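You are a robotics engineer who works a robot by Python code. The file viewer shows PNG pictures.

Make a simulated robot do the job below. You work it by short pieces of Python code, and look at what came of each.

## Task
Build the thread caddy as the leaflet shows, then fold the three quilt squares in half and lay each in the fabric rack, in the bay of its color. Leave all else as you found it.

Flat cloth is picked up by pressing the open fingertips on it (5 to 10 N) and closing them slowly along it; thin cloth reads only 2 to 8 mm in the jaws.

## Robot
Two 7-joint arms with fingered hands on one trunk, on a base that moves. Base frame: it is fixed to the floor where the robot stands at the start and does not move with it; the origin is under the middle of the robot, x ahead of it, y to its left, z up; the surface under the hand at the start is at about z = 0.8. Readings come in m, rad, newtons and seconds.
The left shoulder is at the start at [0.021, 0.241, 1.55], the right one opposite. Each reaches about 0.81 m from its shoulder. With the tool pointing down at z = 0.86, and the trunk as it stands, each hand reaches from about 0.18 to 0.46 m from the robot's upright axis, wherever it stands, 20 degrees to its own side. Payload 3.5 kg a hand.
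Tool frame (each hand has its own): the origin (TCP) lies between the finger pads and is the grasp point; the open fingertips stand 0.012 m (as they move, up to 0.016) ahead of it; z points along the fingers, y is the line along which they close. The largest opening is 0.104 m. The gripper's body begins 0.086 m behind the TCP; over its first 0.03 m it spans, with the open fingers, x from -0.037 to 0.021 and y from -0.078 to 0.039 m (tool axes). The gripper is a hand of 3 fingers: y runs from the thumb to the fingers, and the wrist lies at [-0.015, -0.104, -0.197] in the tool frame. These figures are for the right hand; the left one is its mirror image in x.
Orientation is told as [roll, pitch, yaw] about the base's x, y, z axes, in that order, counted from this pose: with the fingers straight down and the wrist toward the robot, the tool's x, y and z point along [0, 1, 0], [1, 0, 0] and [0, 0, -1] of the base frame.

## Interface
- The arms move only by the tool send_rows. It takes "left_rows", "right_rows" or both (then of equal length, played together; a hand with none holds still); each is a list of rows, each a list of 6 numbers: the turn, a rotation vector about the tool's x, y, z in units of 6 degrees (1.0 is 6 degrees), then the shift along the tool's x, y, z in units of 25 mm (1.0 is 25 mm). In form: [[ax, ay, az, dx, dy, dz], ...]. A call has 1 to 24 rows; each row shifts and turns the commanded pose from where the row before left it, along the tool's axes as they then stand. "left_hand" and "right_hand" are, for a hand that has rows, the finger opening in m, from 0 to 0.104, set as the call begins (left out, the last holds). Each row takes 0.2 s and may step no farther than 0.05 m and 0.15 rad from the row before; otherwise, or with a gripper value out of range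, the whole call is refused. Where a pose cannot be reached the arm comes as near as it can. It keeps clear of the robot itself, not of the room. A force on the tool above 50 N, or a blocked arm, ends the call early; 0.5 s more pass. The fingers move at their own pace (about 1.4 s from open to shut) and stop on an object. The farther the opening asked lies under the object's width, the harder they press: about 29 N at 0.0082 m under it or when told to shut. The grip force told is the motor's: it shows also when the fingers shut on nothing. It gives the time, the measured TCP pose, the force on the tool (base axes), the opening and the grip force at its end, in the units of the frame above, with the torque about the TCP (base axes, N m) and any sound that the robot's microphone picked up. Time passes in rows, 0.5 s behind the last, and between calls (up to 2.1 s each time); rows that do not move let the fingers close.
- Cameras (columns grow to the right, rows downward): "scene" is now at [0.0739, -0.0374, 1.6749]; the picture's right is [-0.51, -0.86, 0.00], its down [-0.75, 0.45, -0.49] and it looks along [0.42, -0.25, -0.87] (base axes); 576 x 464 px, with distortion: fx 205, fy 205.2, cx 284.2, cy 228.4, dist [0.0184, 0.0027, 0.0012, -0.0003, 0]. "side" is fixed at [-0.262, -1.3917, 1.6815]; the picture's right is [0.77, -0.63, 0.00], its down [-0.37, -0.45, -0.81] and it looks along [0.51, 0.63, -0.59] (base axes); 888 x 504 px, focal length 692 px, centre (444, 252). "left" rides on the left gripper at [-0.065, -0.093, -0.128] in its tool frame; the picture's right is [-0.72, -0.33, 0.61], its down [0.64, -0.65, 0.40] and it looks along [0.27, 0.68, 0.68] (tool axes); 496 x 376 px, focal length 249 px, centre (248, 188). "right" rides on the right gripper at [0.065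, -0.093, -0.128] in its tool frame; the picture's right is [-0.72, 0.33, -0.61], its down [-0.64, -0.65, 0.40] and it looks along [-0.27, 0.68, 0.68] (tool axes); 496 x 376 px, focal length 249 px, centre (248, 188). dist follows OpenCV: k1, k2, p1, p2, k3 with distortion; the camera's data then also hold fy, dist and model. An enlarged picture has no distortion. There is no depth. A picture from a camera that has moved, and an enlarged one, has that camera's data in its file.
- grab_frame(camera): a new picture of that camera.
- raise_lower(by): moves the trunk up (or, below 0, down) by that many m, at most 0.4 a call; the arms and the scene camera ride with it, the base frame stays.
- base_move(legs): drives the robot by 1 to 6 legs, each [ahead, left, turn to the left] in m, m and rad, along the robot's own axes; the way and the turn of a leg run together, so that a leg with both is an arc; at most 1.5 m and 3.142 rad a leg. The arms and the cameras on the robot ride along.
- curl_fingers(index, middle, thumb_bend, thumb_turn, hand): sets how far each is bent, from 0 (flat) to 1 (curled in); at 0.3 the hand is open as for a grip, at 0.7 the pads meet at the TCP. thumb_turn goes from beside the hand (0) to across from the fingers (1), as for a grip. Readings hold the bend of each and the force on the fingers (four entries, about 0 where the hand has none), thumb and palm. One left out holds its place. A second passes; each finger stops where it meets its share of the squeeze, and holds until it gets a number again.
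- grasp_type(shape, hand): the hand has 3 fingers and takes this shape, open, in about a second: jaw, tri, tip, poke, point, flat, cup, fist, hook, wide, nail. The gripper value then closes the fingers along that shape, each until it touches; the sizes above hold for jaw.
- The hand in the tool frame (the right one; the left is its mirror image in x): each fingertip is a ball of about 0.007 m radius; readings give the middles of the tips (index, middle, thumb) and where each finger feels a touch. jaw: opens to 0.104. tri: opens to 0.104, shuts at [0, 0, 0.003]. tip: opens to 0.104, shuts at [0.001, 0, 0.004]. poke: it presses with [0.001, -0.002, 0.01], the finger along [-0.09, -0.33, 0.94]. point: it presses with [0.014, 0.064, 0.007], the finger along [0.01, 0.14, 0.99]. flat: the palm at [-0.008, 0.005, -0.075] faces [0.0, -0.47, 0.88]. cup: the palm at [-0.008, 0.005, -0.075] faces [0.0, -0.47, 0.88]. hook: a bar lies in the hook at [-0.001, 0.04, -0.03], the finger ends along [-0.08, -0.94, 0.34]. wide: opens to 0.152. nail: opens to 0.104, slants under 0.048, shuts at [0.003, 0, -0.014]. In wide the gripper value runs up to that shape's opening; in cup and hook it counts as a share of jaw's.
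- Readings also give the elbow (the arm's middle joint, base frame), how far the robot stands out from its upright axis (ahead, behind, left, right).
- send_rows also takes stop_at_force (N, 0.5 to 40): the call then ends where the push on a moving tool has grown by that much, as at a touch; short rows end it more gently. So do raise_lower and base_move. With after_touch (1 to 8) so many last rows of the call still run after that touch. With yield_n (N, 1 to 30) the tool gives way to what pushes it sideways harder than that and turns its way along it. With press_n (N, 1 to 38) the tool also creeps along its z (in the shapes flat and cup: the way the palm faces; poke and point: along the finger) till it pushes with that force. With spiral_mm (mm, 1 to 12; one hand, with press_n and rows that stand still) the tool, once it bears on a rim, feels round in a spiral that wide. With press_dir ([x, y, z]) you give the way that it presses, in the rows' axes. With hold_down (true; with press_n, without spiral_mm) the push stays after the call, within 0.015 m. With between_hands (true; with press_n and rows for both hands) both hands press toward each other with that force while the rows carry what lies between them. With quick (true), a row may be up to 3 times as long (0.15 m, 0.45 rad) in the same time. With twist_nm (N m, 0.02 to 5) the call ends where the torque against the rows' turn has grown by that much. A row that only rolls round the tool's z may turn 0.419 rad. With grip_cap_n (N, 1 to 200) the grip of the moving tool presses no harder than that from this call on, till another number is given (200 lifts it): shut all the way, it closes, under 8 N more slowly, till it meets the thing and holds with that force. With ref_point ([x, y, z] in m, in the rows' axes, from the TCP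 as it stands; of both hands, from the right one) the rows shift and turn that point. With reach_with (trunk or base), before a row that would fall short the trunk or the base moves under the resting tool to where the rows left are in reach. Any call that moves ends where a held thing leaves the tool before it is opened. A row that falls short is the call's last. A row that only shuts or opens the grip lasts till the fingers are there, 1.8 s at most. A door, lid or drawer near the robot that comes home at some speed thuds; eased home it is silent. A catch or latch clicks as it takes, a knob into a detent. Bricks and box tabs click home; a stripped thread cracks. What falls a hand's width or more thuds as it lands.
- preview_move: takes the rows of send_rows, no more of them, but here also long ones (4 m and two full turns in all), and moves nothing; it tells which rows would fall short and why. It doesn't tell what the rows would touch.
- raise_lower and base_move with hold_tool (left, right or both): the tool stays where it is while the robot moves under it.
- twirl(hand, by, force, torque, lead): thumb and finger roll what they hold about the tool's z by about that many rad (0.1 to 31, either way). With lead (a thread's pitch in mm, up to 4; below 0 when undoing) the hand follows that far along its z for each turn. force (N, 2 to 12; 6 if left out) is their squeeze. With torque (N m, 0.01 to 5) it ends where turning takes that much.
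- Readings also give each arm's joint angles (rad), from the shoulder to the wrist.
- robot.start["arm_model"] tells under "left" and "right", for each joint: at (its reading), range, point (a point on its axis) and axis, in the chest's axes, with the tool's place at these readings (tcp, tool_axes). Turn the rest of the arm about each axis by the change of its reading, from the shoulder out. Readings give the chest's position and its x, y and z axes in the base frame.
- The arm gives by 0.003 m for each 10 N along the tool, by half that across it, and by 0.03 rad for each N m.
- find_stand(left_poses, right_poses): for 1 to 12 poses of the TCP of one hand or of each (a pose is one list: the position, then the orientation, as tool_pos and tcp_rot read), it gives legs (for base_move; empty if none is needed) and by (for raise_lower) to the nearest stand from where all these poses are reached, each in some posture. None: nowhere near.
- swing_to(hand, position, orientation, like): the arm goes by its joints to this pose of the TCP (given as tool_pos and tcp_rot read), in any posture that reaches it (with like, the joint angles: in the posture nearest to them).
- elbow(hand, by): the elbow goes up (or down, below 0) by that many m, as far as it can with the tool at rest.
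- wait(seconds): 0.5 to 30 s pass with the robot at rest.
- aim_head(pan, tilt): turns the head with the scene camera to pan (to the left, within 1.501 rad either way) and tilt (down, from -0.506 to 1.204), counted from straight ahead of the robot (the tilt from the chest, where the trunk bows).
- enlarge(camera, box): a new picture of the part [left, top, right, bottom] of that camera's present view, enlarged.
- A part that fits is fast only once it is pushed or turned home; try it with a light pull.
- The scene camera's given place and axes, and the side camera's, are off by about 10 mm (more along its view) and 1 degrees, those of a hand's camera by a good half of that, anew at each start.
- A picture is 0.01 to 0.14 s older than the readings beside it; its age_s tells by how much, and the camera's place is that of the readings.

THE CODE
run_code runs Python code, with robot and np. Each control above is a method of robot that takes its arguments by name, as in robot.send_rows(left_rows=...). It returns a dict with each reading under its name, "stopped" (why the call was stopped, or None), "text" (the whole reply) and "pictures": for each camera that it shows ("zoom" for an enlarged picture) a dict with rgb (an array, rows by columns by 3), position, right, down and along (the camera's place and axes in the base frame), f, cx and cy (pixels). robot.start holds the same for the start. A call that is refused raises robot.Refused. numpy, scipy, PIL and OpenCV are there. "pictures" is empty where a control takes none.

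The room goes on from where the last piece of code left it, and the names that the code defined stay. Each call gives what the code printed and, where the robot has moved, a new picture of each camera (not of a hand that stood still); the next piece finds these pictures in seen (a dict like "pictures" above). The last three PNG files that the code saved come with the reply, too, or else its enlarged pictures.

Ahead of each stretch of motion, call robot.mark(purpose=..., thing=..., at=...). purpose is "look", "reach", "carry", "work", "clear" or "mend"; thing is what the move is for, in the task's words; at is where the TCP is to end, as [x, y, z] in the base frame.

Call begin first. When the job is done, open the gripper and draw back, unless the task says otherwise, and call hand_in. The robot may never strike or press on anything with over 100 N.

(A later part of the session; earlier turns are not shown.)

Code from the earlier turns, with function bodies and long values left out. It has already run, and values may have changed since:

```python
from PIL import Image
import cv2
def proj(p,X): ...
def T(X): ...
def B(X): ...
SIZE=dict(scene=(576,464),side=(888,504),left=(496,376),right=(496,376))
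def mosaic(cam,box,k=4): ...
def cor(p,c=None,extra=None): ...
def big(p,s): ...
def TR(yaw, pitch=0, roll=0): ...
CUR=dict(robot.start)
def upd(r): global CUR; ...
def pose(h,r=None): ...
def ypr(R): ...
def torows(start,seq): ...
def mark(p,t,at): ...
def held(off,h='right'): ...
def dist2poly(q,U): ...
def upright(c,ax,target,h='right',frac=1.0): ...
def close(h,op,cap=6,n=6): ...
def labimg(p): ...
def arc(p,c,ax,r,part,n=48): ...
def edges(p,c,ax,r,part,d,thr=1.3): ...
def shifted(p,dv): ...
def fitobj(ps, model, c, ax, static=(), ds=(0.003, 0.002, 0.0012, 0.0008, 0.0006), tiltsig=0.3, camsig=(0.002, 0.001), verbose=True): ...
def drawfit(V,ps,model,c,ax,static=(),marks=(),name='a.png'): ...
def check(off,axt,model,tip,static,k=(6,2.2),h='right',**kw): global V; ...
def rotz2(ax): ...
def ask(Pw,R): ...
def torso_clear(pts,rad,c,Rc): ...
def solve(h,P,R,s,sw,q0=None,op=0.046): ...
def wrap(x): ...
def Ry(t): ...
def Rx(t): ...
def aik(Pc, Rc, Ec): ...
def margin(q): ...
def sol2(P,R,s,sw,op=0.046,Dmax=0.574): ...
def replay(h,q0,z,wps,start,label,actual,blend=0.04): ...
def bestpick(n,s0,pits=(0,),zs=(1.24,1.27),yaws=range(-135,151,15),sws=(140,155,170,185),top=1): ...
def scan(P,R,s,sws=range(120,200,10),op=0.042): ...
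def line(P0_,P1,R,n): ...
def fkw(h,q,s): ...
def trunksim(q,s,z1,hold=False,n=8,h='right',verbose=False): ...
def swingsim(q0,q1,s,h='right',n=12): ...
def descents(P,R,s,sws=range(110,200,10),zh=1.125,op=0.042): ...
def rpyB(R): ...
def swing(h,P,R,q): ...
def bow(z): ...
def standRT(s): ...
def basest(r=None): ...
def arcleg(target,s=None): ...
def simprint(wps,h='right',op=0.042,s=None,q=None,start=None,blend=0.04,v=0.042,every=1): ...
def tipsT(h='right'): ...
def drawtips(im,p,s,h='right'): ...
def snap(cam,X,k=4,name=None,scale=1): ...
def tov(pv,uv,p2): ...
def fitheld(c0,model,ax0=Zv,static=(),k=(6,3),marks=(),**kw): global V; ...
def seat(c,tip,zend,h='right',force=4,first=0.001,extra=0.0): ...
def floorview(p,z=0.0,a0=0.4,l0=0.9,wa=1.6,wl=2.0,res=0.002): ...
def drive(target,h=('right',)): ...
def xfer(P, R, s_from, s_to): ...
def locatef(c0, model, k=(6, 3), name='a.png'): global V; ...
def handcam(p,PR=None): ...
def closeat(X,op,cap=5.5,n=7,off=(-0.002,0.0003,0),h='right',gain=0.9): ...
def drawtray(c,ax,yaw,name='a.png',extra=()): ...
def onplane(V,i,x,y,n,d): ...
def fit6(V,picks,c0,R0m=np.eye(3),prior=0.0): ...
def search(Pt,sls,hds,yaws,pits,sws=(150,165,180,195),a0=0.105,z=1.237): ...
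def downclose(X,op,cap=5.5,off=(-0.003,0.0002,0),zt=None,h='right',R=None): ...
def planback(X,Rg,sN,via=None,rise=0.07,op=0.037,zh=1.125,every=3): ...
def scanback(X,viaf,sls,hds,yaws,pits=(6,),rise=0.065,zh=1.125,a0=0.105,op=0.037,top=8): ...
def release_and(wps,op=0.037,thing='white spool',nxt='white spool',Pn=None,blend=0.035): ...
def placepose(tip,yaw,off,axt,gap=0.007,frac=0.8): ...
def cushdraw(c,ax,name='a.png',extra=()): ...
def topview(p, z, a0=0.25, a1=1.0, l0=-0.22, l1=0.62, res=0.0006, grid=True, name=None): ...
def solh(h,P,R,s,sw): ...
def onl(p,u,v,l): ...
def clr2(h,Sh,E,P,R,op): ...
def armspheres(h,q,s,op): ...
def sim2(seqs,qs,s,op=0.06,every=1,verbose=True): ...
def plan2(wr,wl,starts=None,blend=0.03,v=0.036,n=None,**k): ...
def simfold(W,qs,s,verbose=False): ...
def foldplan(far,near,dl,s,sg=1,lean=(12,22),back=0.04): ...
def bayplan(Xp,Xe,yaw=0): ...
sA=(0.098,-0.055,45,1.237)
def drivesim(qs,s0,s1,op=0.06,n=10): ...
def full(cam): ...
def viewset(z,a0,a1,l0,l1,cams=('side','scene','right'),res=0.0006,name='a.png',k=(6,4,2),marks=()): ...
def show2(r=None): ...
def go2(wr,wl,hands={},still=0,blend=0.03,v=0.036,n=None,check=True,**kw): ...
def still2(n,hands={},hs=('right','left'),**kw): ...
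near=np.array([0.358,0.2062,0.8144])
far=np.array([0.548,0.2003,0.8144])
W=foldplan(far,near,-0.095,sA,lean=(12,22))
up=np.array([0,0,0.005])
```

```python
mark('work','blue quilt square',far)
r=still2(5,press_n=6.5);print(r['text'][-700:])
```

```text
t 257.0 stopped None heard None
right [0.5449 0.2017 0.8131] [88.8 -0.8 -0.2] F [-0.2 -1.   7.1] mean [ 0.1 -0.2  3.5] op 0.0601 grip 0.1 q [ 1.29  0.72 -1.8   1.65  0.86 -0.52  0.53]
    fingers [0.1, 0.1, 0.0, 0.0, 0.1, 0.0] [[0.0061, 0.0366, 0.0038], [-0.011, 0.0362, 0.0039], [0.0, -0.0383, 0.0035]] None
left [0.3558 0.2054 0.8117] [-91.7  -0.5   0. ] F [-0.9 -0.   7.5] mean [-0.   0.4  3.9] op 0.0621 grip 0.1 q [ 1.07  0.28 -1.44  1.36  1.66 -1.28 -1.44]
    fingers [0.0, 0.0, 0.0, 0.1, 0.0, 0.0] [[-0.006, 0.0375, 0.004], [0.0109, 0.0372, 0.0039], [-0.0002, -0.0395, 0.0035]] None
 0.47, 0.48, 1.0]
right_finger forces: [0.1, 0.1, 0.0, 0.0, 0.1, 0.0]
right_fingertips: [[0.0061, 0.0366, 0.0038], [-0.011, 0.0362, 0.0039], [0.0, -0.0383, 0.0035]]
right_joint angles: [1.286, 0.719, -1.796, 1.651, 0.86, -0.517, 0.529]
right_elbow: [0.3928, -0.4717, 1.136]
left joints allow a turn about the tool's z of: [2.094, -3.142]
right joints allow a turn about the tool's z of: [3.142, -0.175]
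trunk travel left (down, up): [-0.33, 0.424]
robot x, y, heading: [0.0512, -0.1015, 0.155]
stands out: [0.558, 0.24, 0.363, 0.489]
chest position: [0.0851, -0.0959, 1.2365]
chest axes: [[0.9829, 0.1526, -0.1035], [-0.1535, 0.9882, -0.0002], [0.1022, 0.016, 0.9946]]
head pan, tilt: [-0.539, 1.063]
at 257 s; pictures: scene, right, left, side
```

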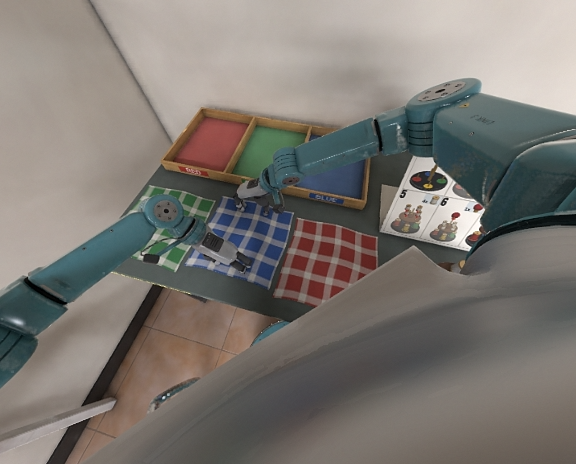

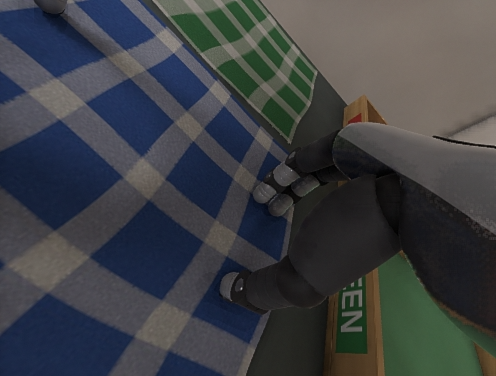

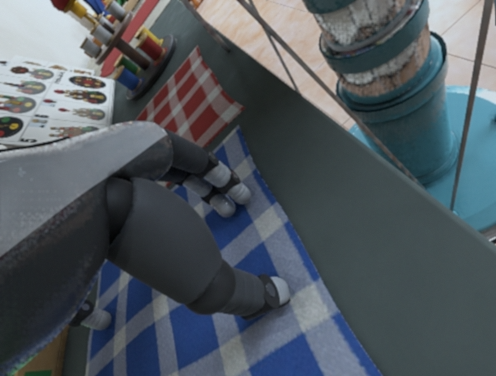

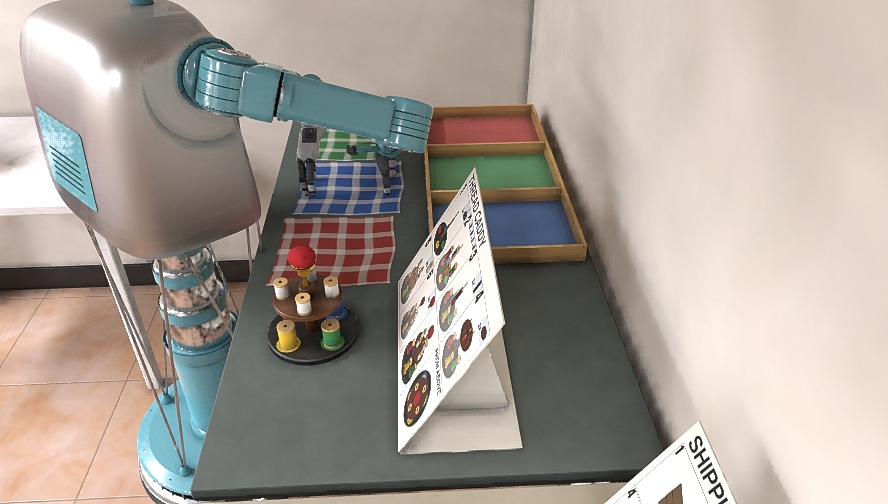

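```python
def share():
    for h in('right','left'):
        P,R=pose(h);M=R.T@T(CUR[h+'_moment']);F=R.T@T(CUR[h+'_force']);print(h,'F tool',F.round(1),'M tool',M.round(3),'centre of pressure x,y',(np.array([-M[1],M[0]])/F[2]).round(4))
share()
def closeup(name='a.png',k=2.2,hs=('right','left'),off=(0,0,0.005)):
    ims=[]
    for h in hs:
        p=snap(h,held(np.array(off),h),k);ims.append(big(p,700/p['rgb'].shape[0]))
    Image.fromarray(np.hstack([i[:700] for i in ims])).save(name)
closeup()
```

```text
right F tool [ 0.2 -0.9 -7.1] M tool [ 0.244 -0.01   0.009] centre of pressure x,y [-0.0014 -0.0343]
left F tool [-0.9  0.1 -7.5] M tool [ 0.196  0.026 -0.04 ] centre of pressure x,y [ 0.0034 -0.0262]
at 257 s; pictures: a.png
```

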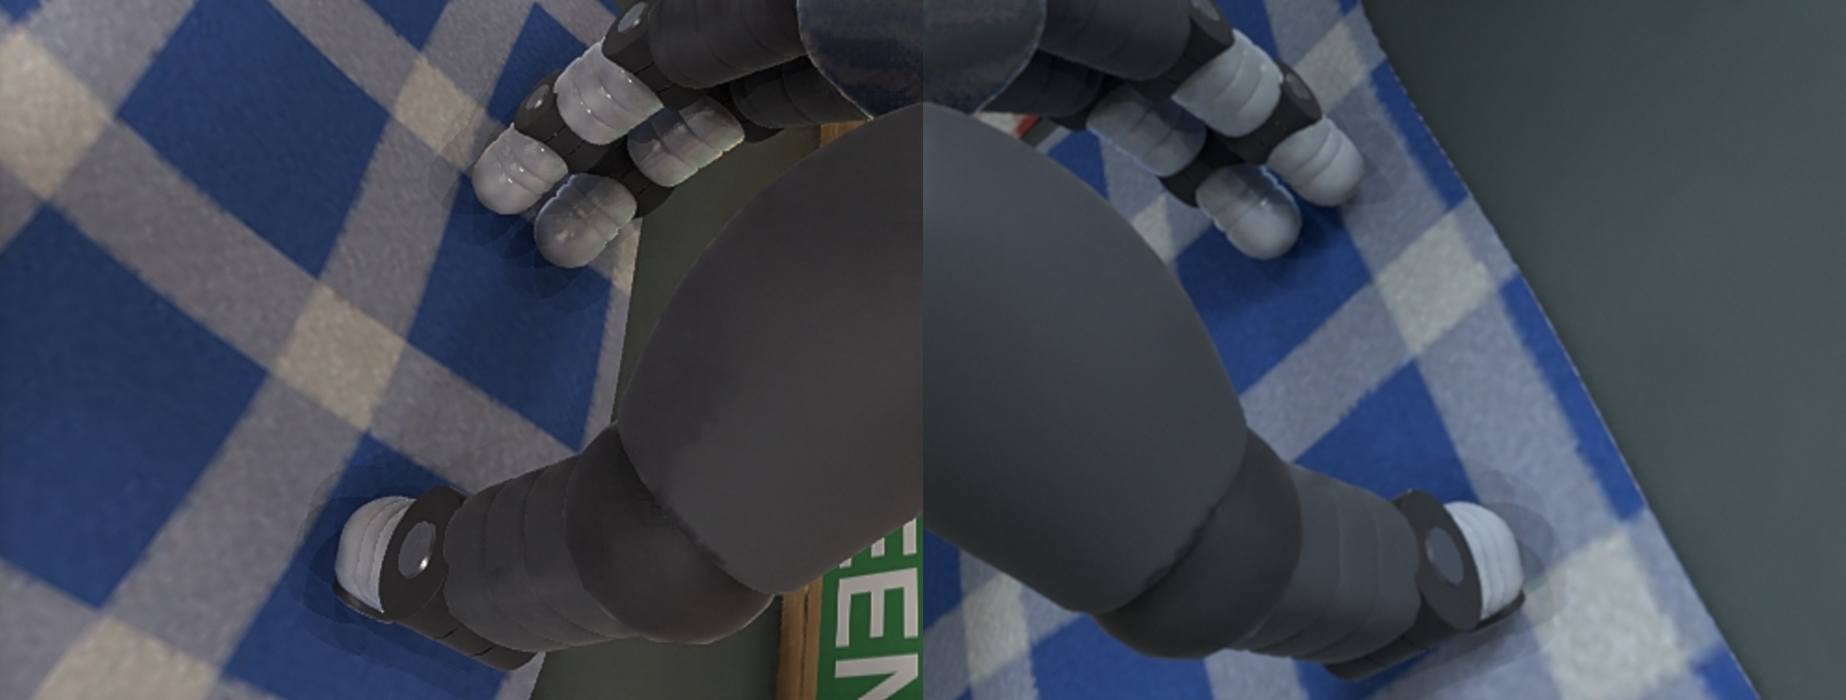

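```python
a={}
for h,dp in(('right',1.35),('left',1.0)):
    P,R=pose(h);e=ypr(R);a[h+'_rows']=torows((P,R),[(P,TR(e[0],e[1]+dp,e[2]))])+[[0.]*6]*2
r=upd(robot.send_rows(**a,press_n=7));show2(r);share()
```

```text
t 258.1 stopped None heard None
right [0.5451 0.2043 0.8121] [88.9 -0.2  0.1] F [0.9 2.3 6. ] mean [1.2 1.1 6.1] op 0.0522 grip 2.7 q [ 1.3   0.71 -1.8   1.64  0.89 -0.52  0.52]
    fingers [0.1, 0.1, 0.0, 0.0, 0.0, 0.1] [[0.0061, 0.0334, 0.0043], [-0.0108, 0.0361, 0.0037], [0.0012, -0.0316, 0.0036]] None
left [0.3557 0.2052 0.8114] [-91.7  -0.3   0.2] F [-1.9  0.1  7.3] mean [-0.2  0.2  6.5] op 0.061 grip 0.1 q [ 1.07  0.28 -1.44  1.37  1.66 -1.27 -1.44]
    fingers [0.0, 0.0, 0.0, 0.0, 0.0, 0.0] [[-0.0062, 0.038, 0.0039], [0.0109, 0.0372, 0.0039], [-0.0007, -0.0376, 0.0025]] None
right F tool [-0.9  2.3 -6. ] M tool [-0.098 -0.014  0.01 ] centre of pressure x,y [-0.0023  0.0164]
left F tool [-1.9  0.  -7.3] M tool [-0.088  0.017  0.03 ] centre of pressure x,y [0.0023 0.012 ]
at 258 s; pictures: scene, right, side
```

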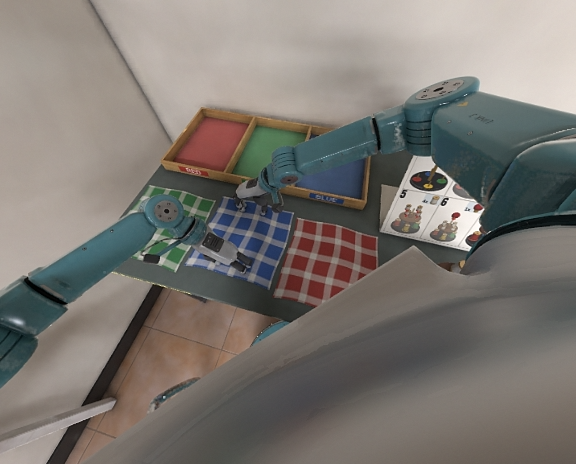

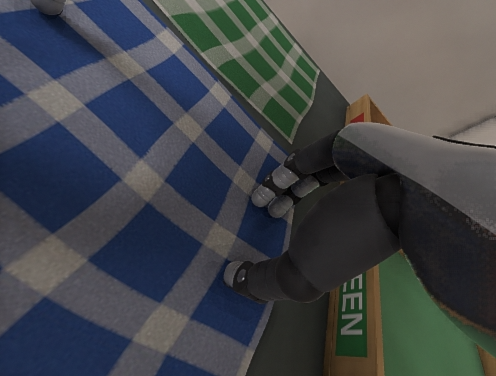

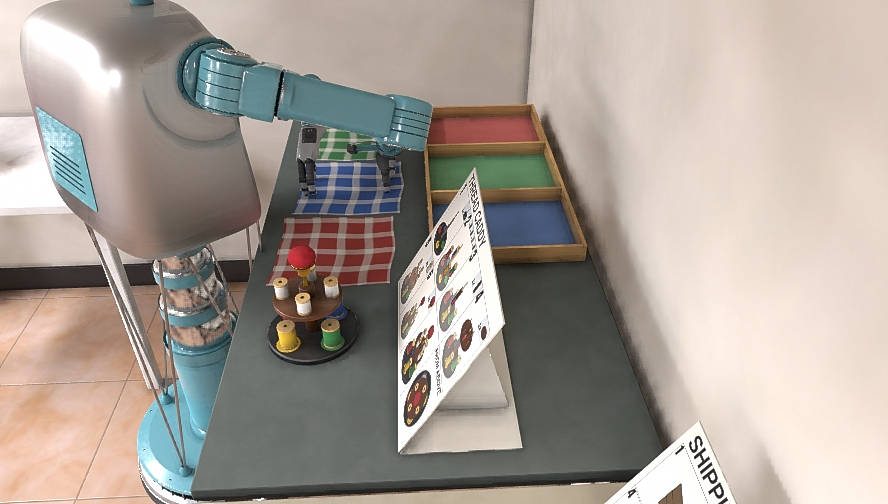

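```python
closeup('b.png')
r=still2(12,hands={'right':0.0,'left':0.0},press_n=7,grip_cap_n=7.5);share()
closeup()
```

```text
t 261.0 stopped None heard None
right [0.5441 0.2032 0.8122] [88.9  0.1  0.1] F [-0.4 -1.   6.7] mean [0.6 0.9 6.9] op 0.022 grip 7.4 q [ 1.3   0.71 -1.81  1.64  0.89 -0.52  0.51]
    fingers [0.1, 0.1, 0.0, 0.0, 0.0, 0.0] [[0.0051, 0.0105, 0.0018], [-0.011, 0.0177, 0.0026], [-0.0006, -0.0135, 0.0012]] None
left [0.3561 0.2049 0.812 ] [-91.5  -0.2   0. ] F [0.1 1.1 6.1] mean [-0.7 -0.4  7. ] op 0.0368 grip 5.7 q [ 1.07  0.28 -1.44  1.37  1.66 -1.27 -1.44]
    fingers [0.0, 0.0, 0.0, 0.1, 0.0, 0.0] [[-0.0056, 0.0328, 0.0057], [0.0112, 0.0265, 0.0043], [0.0008, -0.0254, 0.0028]] None
right F tool [ 0.4 -1.  -6.7] M tool [-0.036  0.002 -0.01 ] centre of pressure x,y [0.0003 0.0054]
left F tool [ 0.1 -1.  -6.1] M tool [-0.076 -0.017 -0.   ] centre of pressure x,y [-0.0028  0.0125]
at 261 s; pictures: scene, right, left, side, b.png, a.png
```

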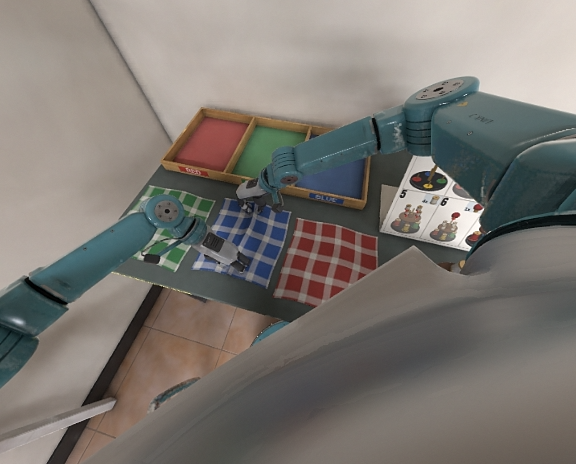

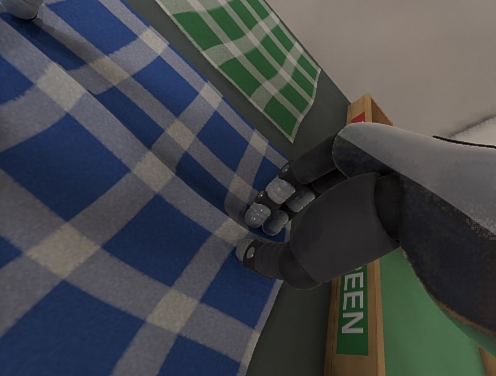

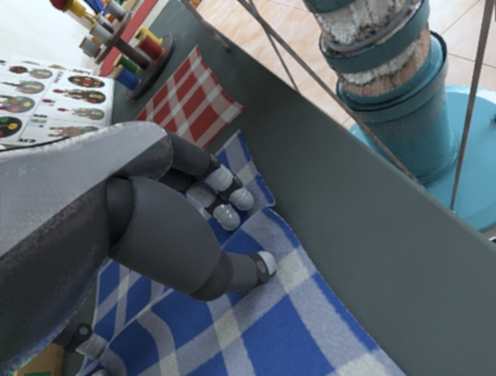

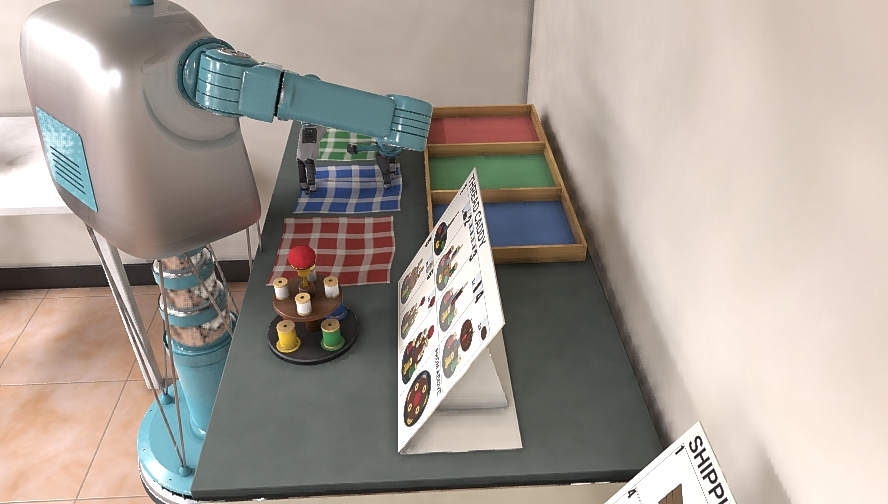

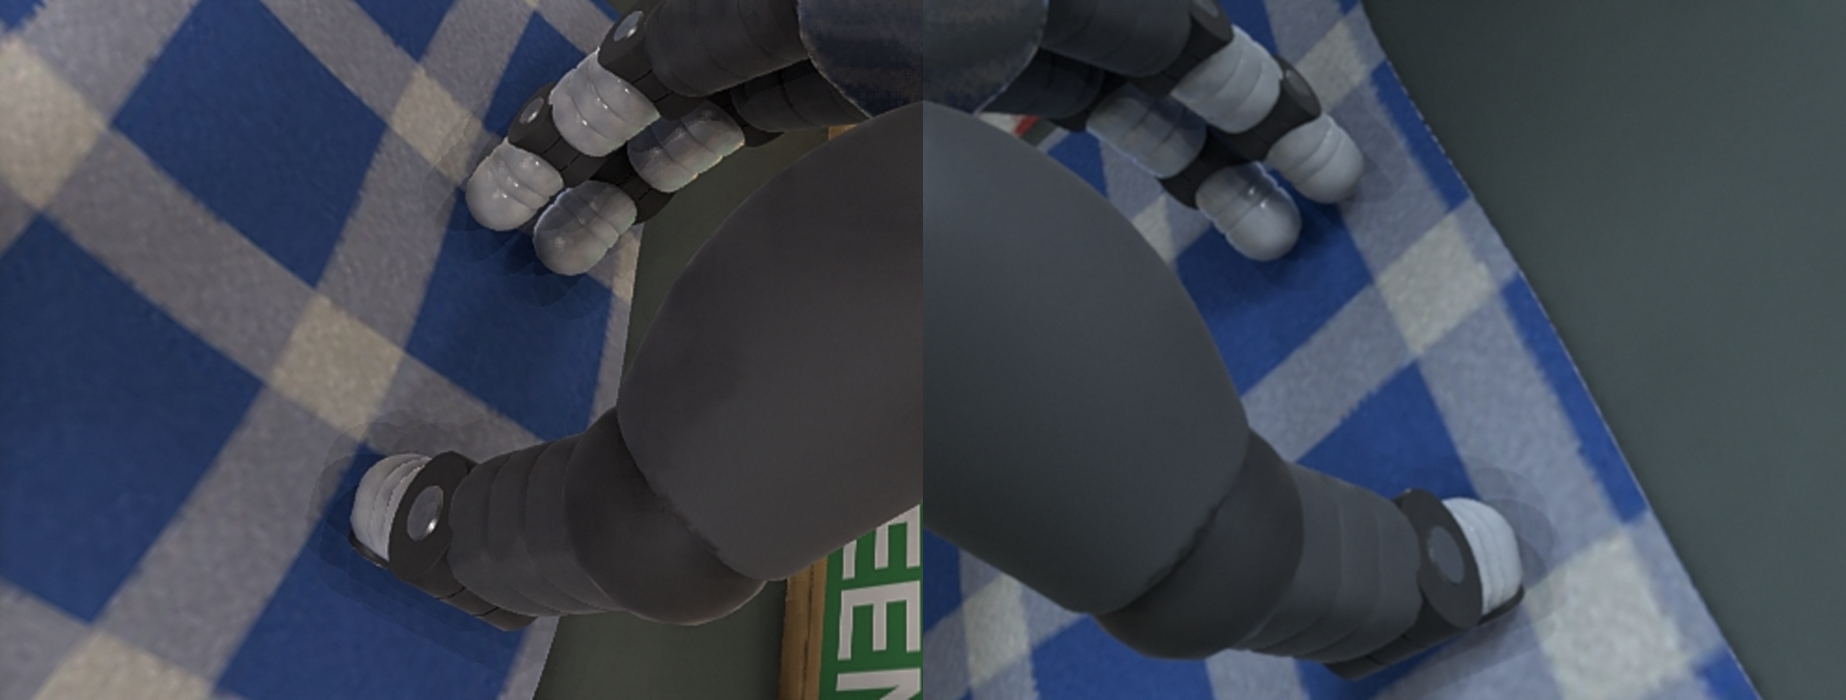

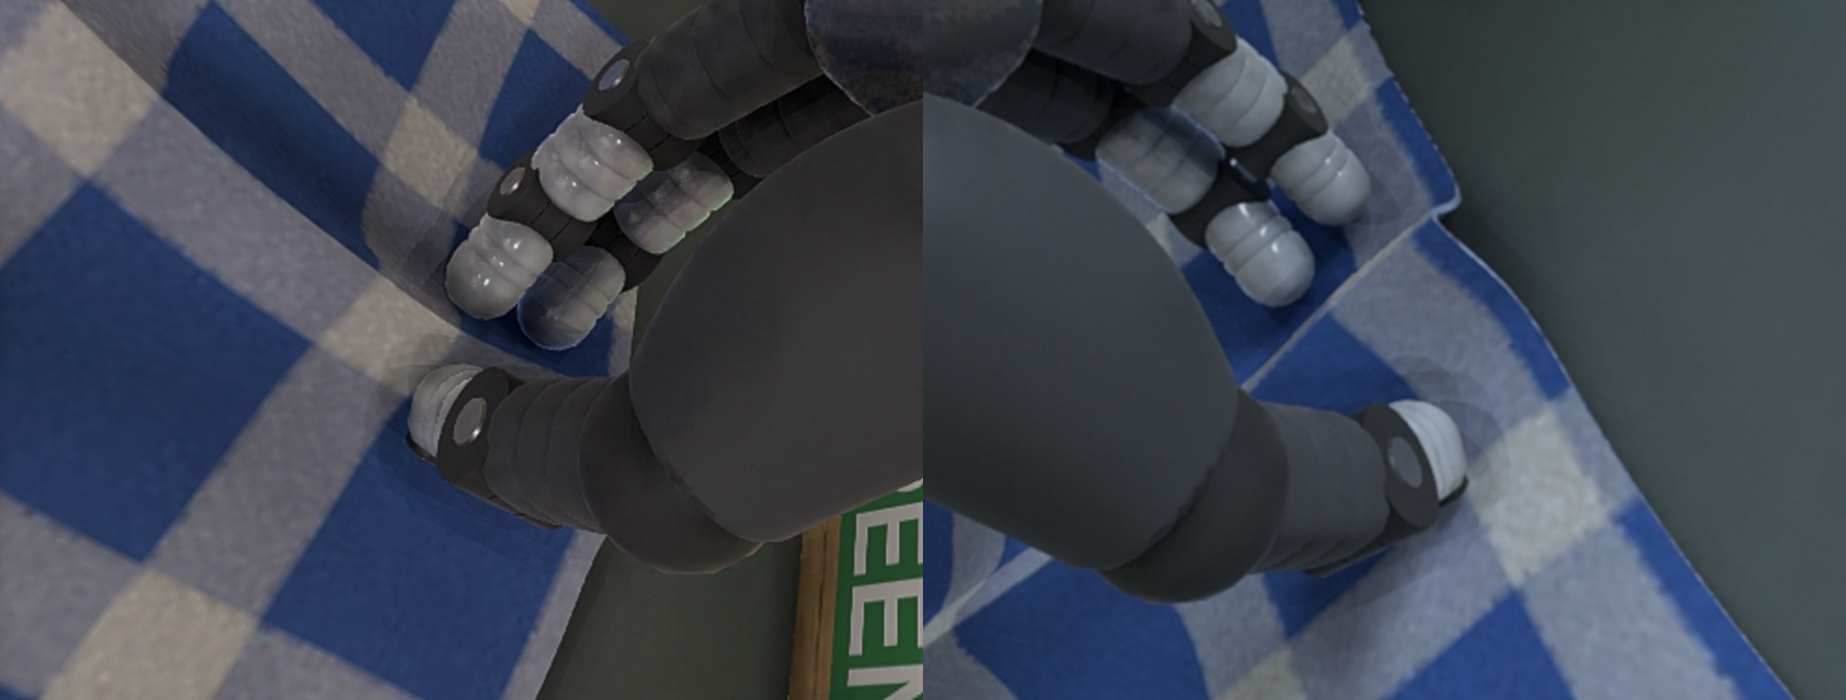

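```python
def look(X,name='a.png',k=(6,5),h=600):
    ims=[]
    for cam,kk in zip(('side','scene'),k):
        p=snap(cam,X,kk);ims.append(big(p,h/p['rgb'].shape[0])[:h])
    im=np.hstack(ims);Image.fromarray((255*(im/255.)**0.85).astype(np.uint8)).save(name)
look([0.45,0.2,0.82])
viewset(0.8027,0.28,0.63,0.04,0.38,name='b.png',marks=[far,near,(0.328,0.332),(0.579,0.326),(0.574,0.077),(0.323,0.083)])
print(CUR['right_bend'],CUR['left_bend'])
```

```text
[0.7, 0.62, 0.61, 1.0] [0.51, 0.56, 0.58, 1.0]
at 262 s; pictures: a.png, b.png
```

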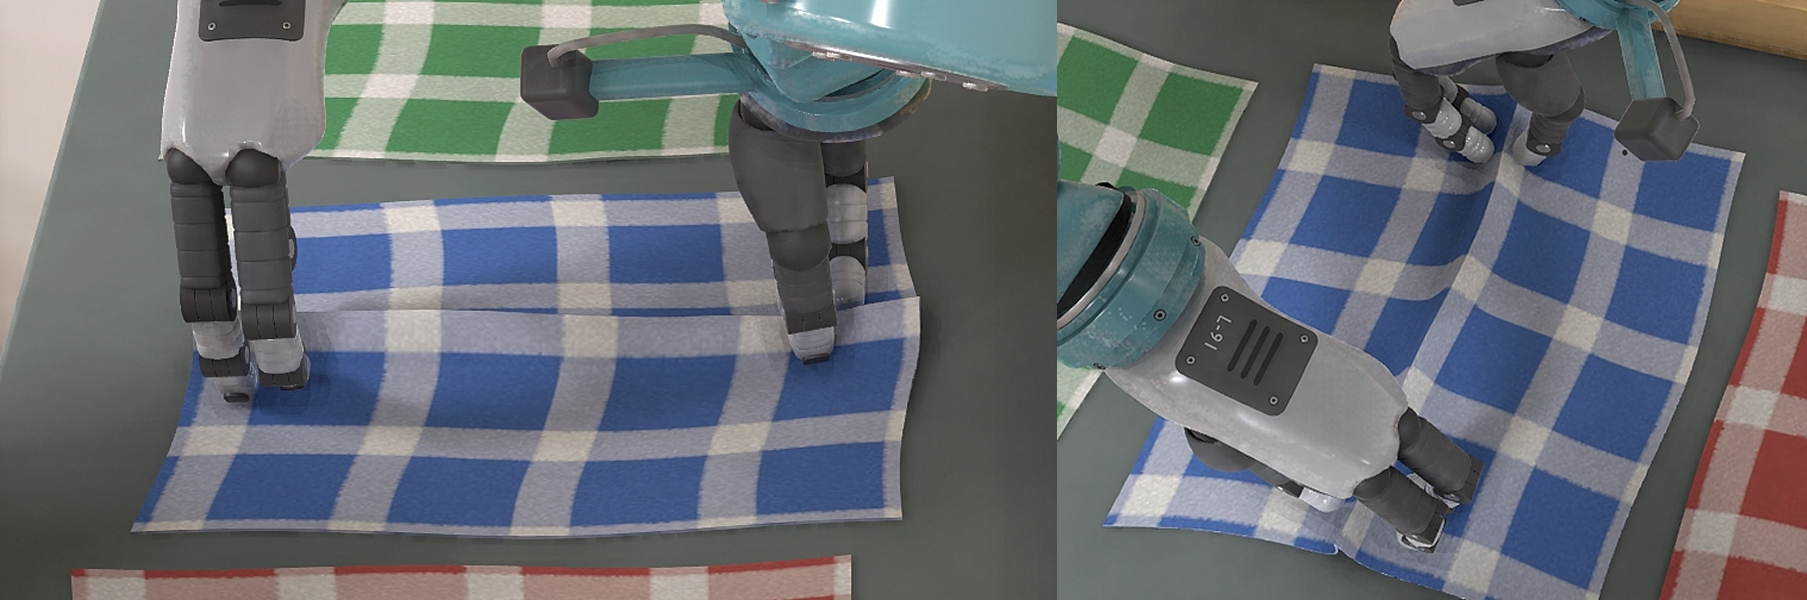

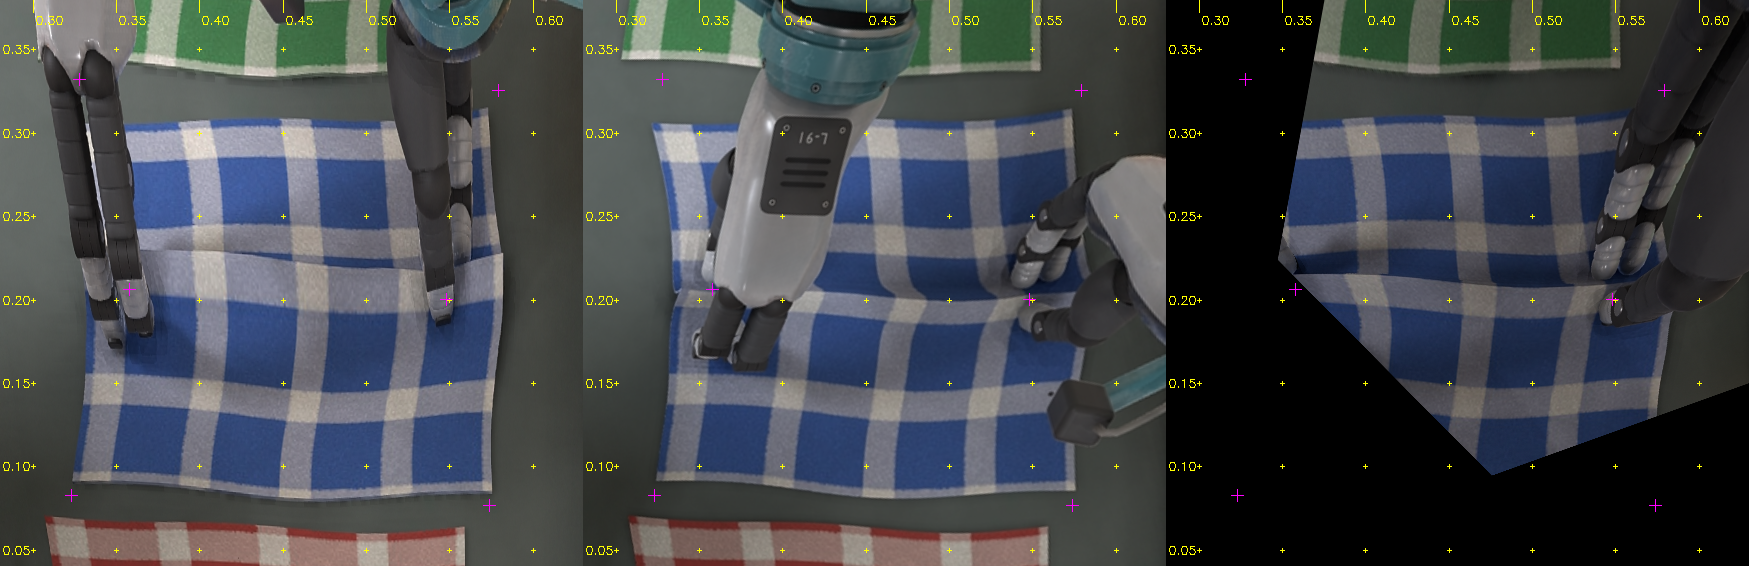

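```python
r=still2(7,hands={'right':0.0,'left':0.0},press_n=6.5,grip_cap_n=18);share()
closeup();look([0.45,0.2,0.82],'b.png')
```

```text
t 263.8 stopped None heard None
right [0.5434 0.2047 0.8138] [88.9 -0.1  0.3] F [-0.8  4.   4.6] mean [1.4 2.  7.4] op 0.0066 grip 18.5 q [ 1.3   0.71 -1.8   1.64  0.89 -0.52  0.51]
    fingers [0.0, 0.1, 0.0, 0.1, 0.0, 0.0] [[0.0078, 0.0078, 0.0038], [-0.0107, 0.0057, 0.0018], [-0.0002, -0.0055, 0.0007]] None
left [0.3551 0.2052 0.8113] [-91.7  -0.5   0.1] F [-1.1 -0.3  6.9] mean [-0.7 -1.   6. ] op 0.0118 grip 17.6 q [ 1.06  0.28 -1.44  1.36  1.66 -1.27 -1.44]
    fingers [0.0, 0.0, 0.0, 0.0, 0.1, 0.0] [[-0.0062, 0.0155, 0.0023], [0.0108, 0.0121, 0.0032], [-0.0001, 0.0008, -0.0006]] None
right F tool [ 0.9  4.  -4.6] M tool [-0.12   0.04   0.039] centre of pressure x,y [0.0088 0.0262]
left F tool [-1.1  0.4 -6.9] M tool [-0.066  0.012  0.05 ] centre of pressure x,y [0.0018 0.0096]
at 264 s; pictures: scene, right, left, side, a.png, b.png
```

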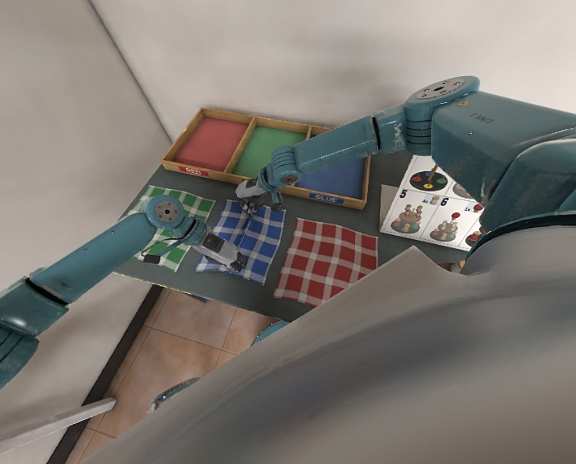

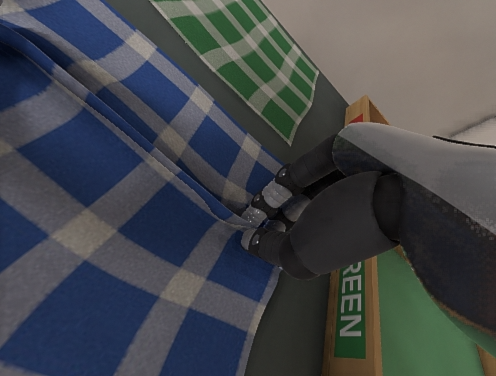

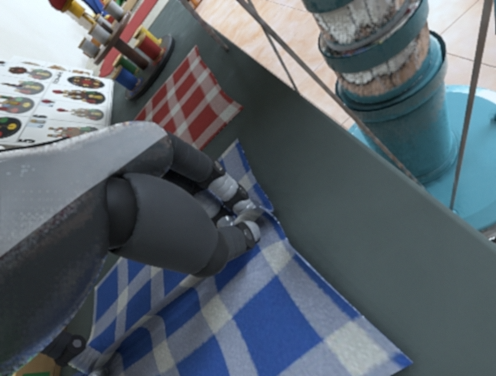

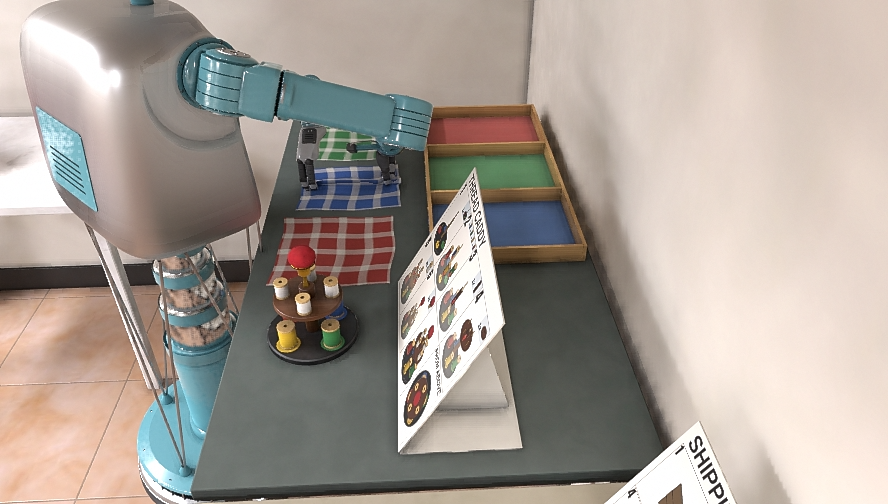

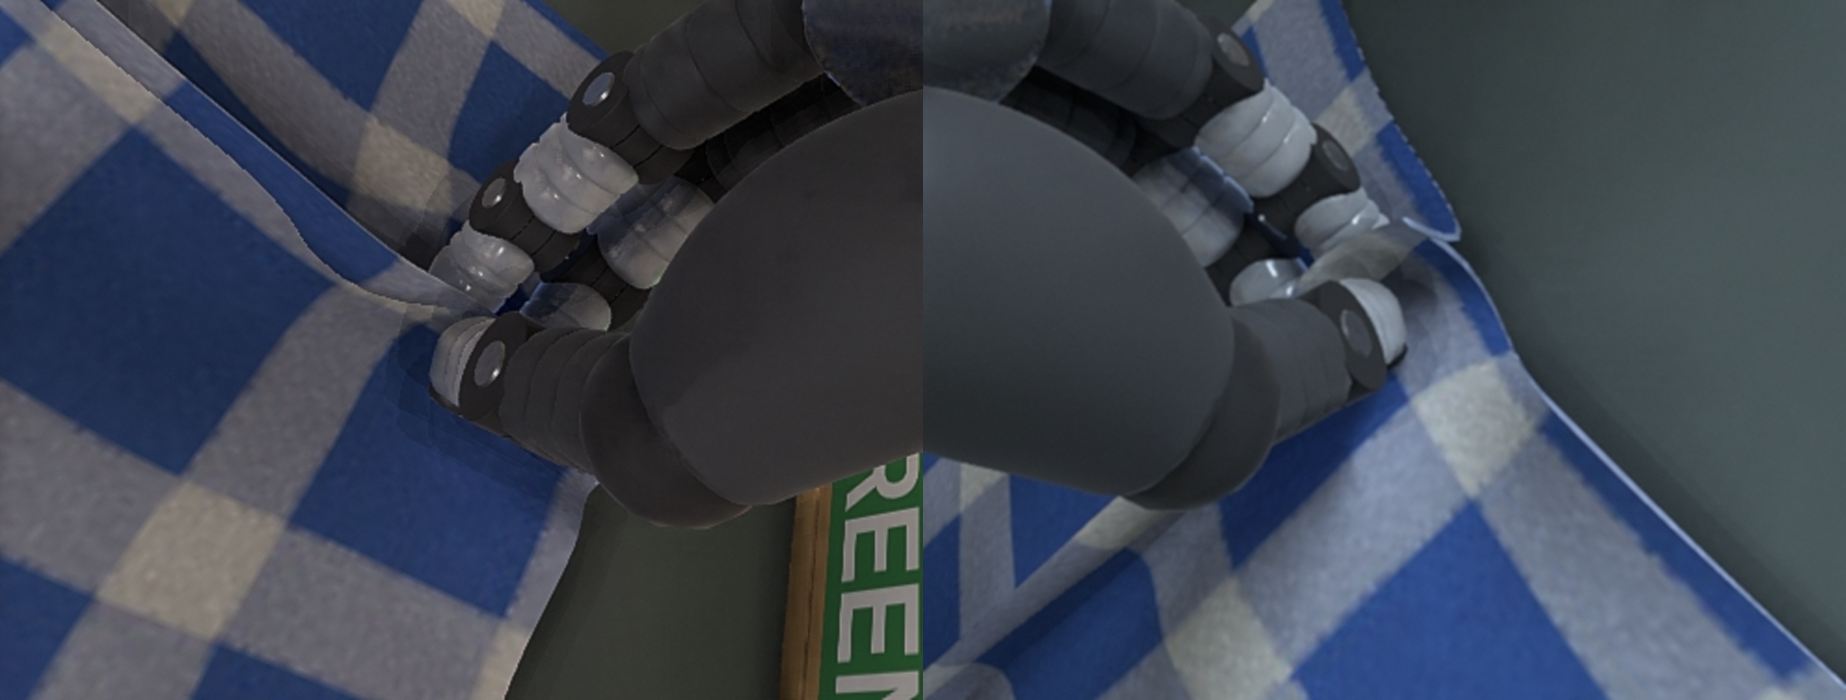

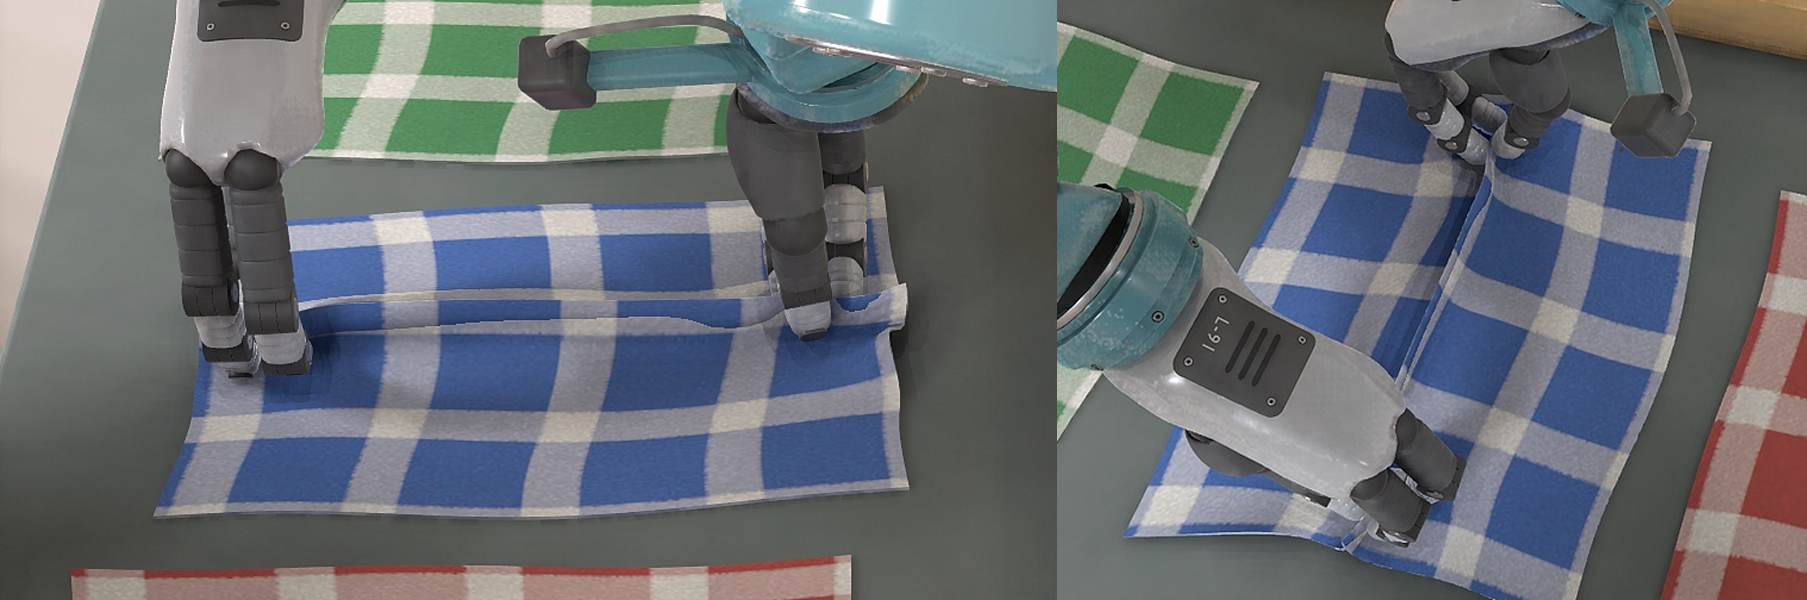

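```python
import inspect
look(np.array([0.45,0.2,0.82]),'a.png',k=(3,2.2))
closeup('b.png')
```

```text
at 264 s; pictures: a.png, b.png
```

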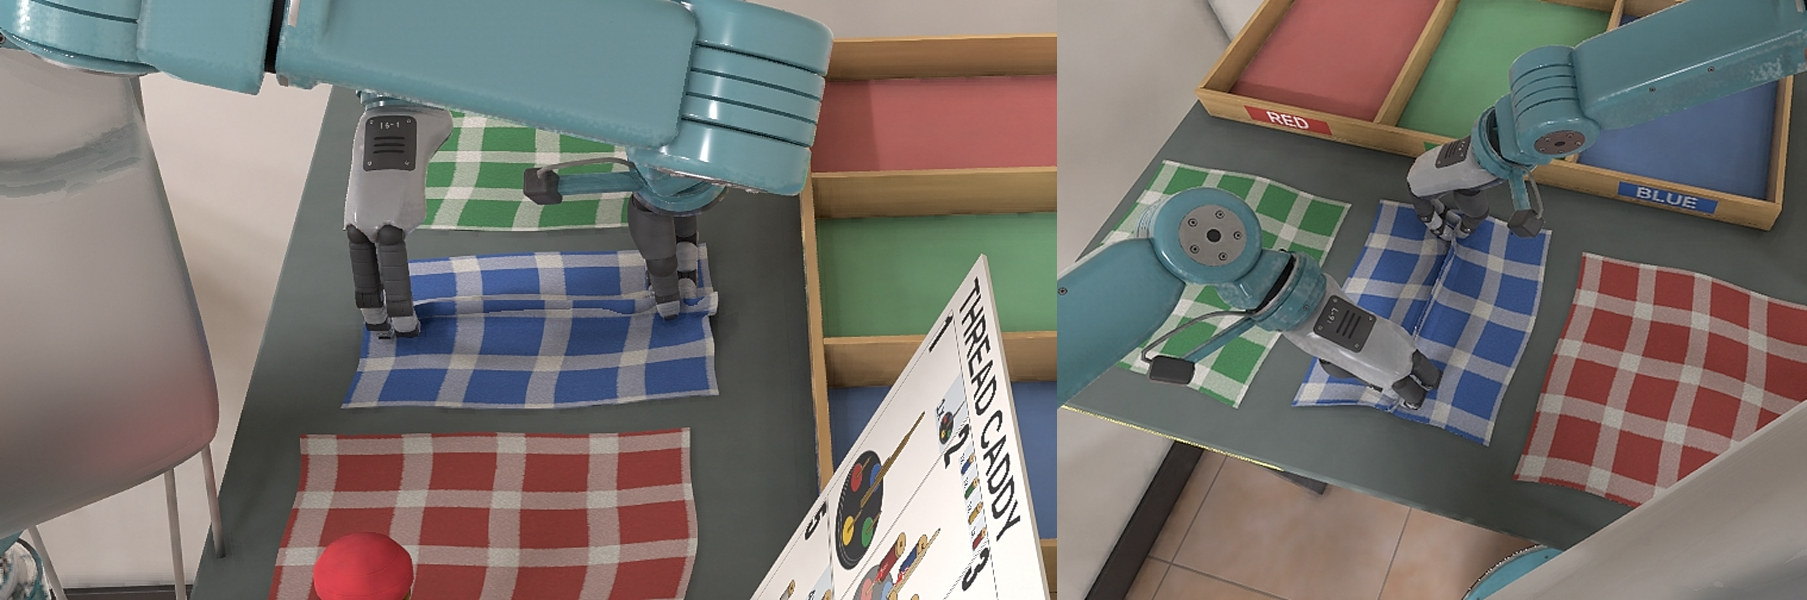

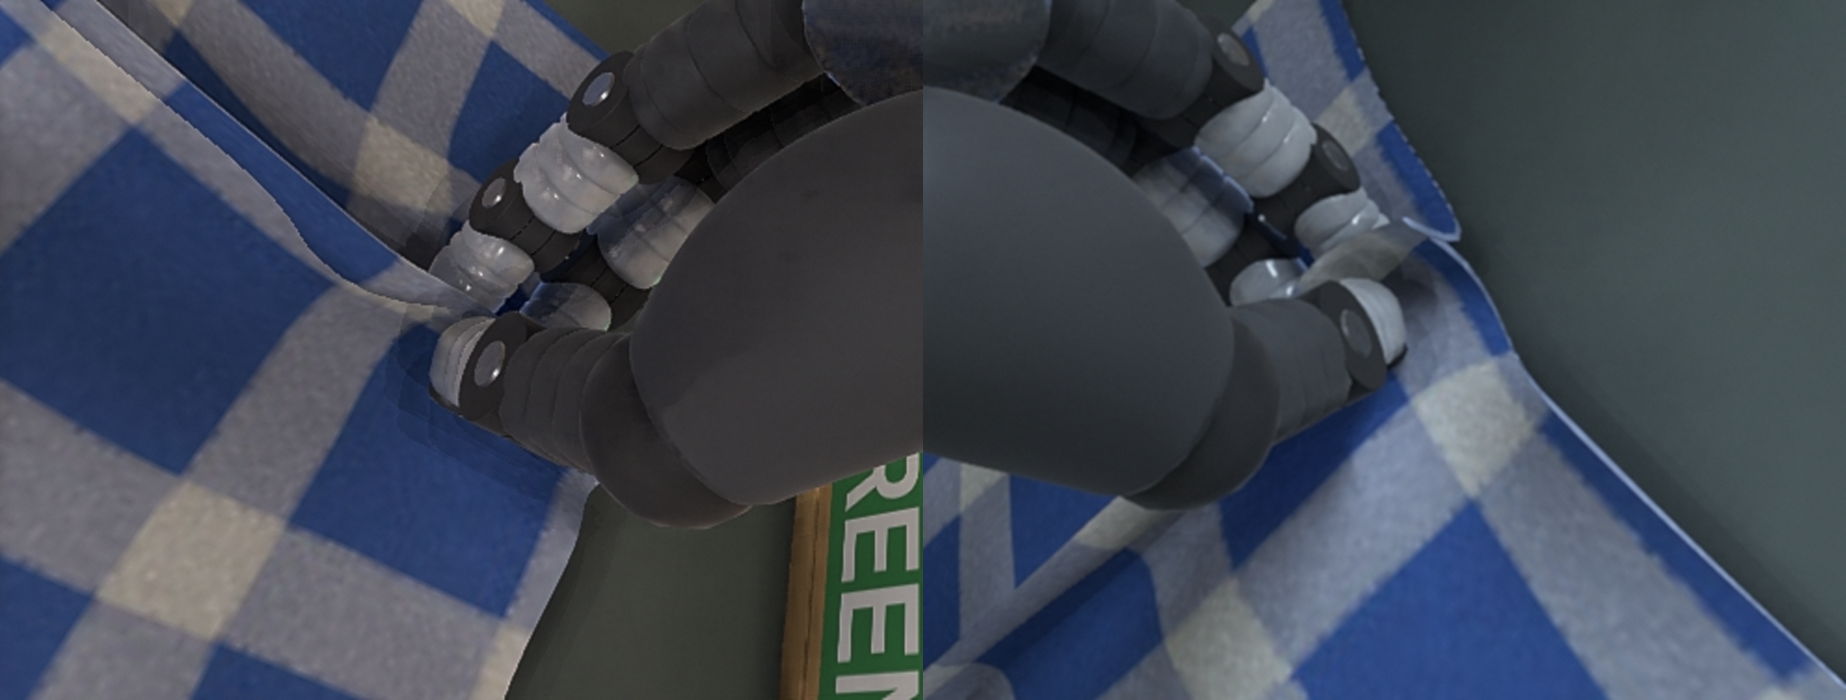

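```python
mark('work','blue quilt square',W['right']['lift'][-1][0])
r=go2(W['right']['lift'],W['left']['lift'],v=0.022)
look(np.array([0.45,0.22,0.86]),'a.png',k=(3,2.2))
closeup('b.png',k=1.2,off=(0,0,0.03))
```

```text
{'err': 0.0, 'clr': 0.07, 'torso': 0.131, 'arms': 0.092, 'margin': 0.557, 'q6': 0.539, 'D': 0.483}
t 265.9 stopped None heard None
right [0.5452 0.2387 0.9191] [88.8 -0.5 -0.2] F [-4.  -0.1  0.6] mean [0] op 0.0028 grip 18.5 q [ 1.52  0.7  -1.75  1.74  1.11 -0.71  0.47]
    fingers [0.1, 0.1, 0.1, 0.0, 0.0, 0.0] [[0.0044, 0.0084, 0.0041], [-0.0121, 0.0046, 0.0032], [-0.0016, -0.0051, 0.001]] None
left [0.3582 0.2449 0.9211] [-91.1  -0.5  -0.1] F [ 4.3 -0.8 -0.4] mean [0] op 0.0072 grip 18.8 q [ 1.24  0.38 -1.33  1.51  1.8  -1.44 -1.33]
    fingers [0.0, 0.0, 0.0, 0.0, 0.1, 0.1] [[-0.0062, 0.0155, 0.0023], [0.0111, 0.0112, 0.0042], [-0.0014, 0.0017, 0.0]] None
   miss {'right': array([-0.8, -1.7, -5.3]), 'left': array([ 2.2, -1.4, -3.3])}
at 267 s; pictures: scene, right, left, side, a.png, b.png
```

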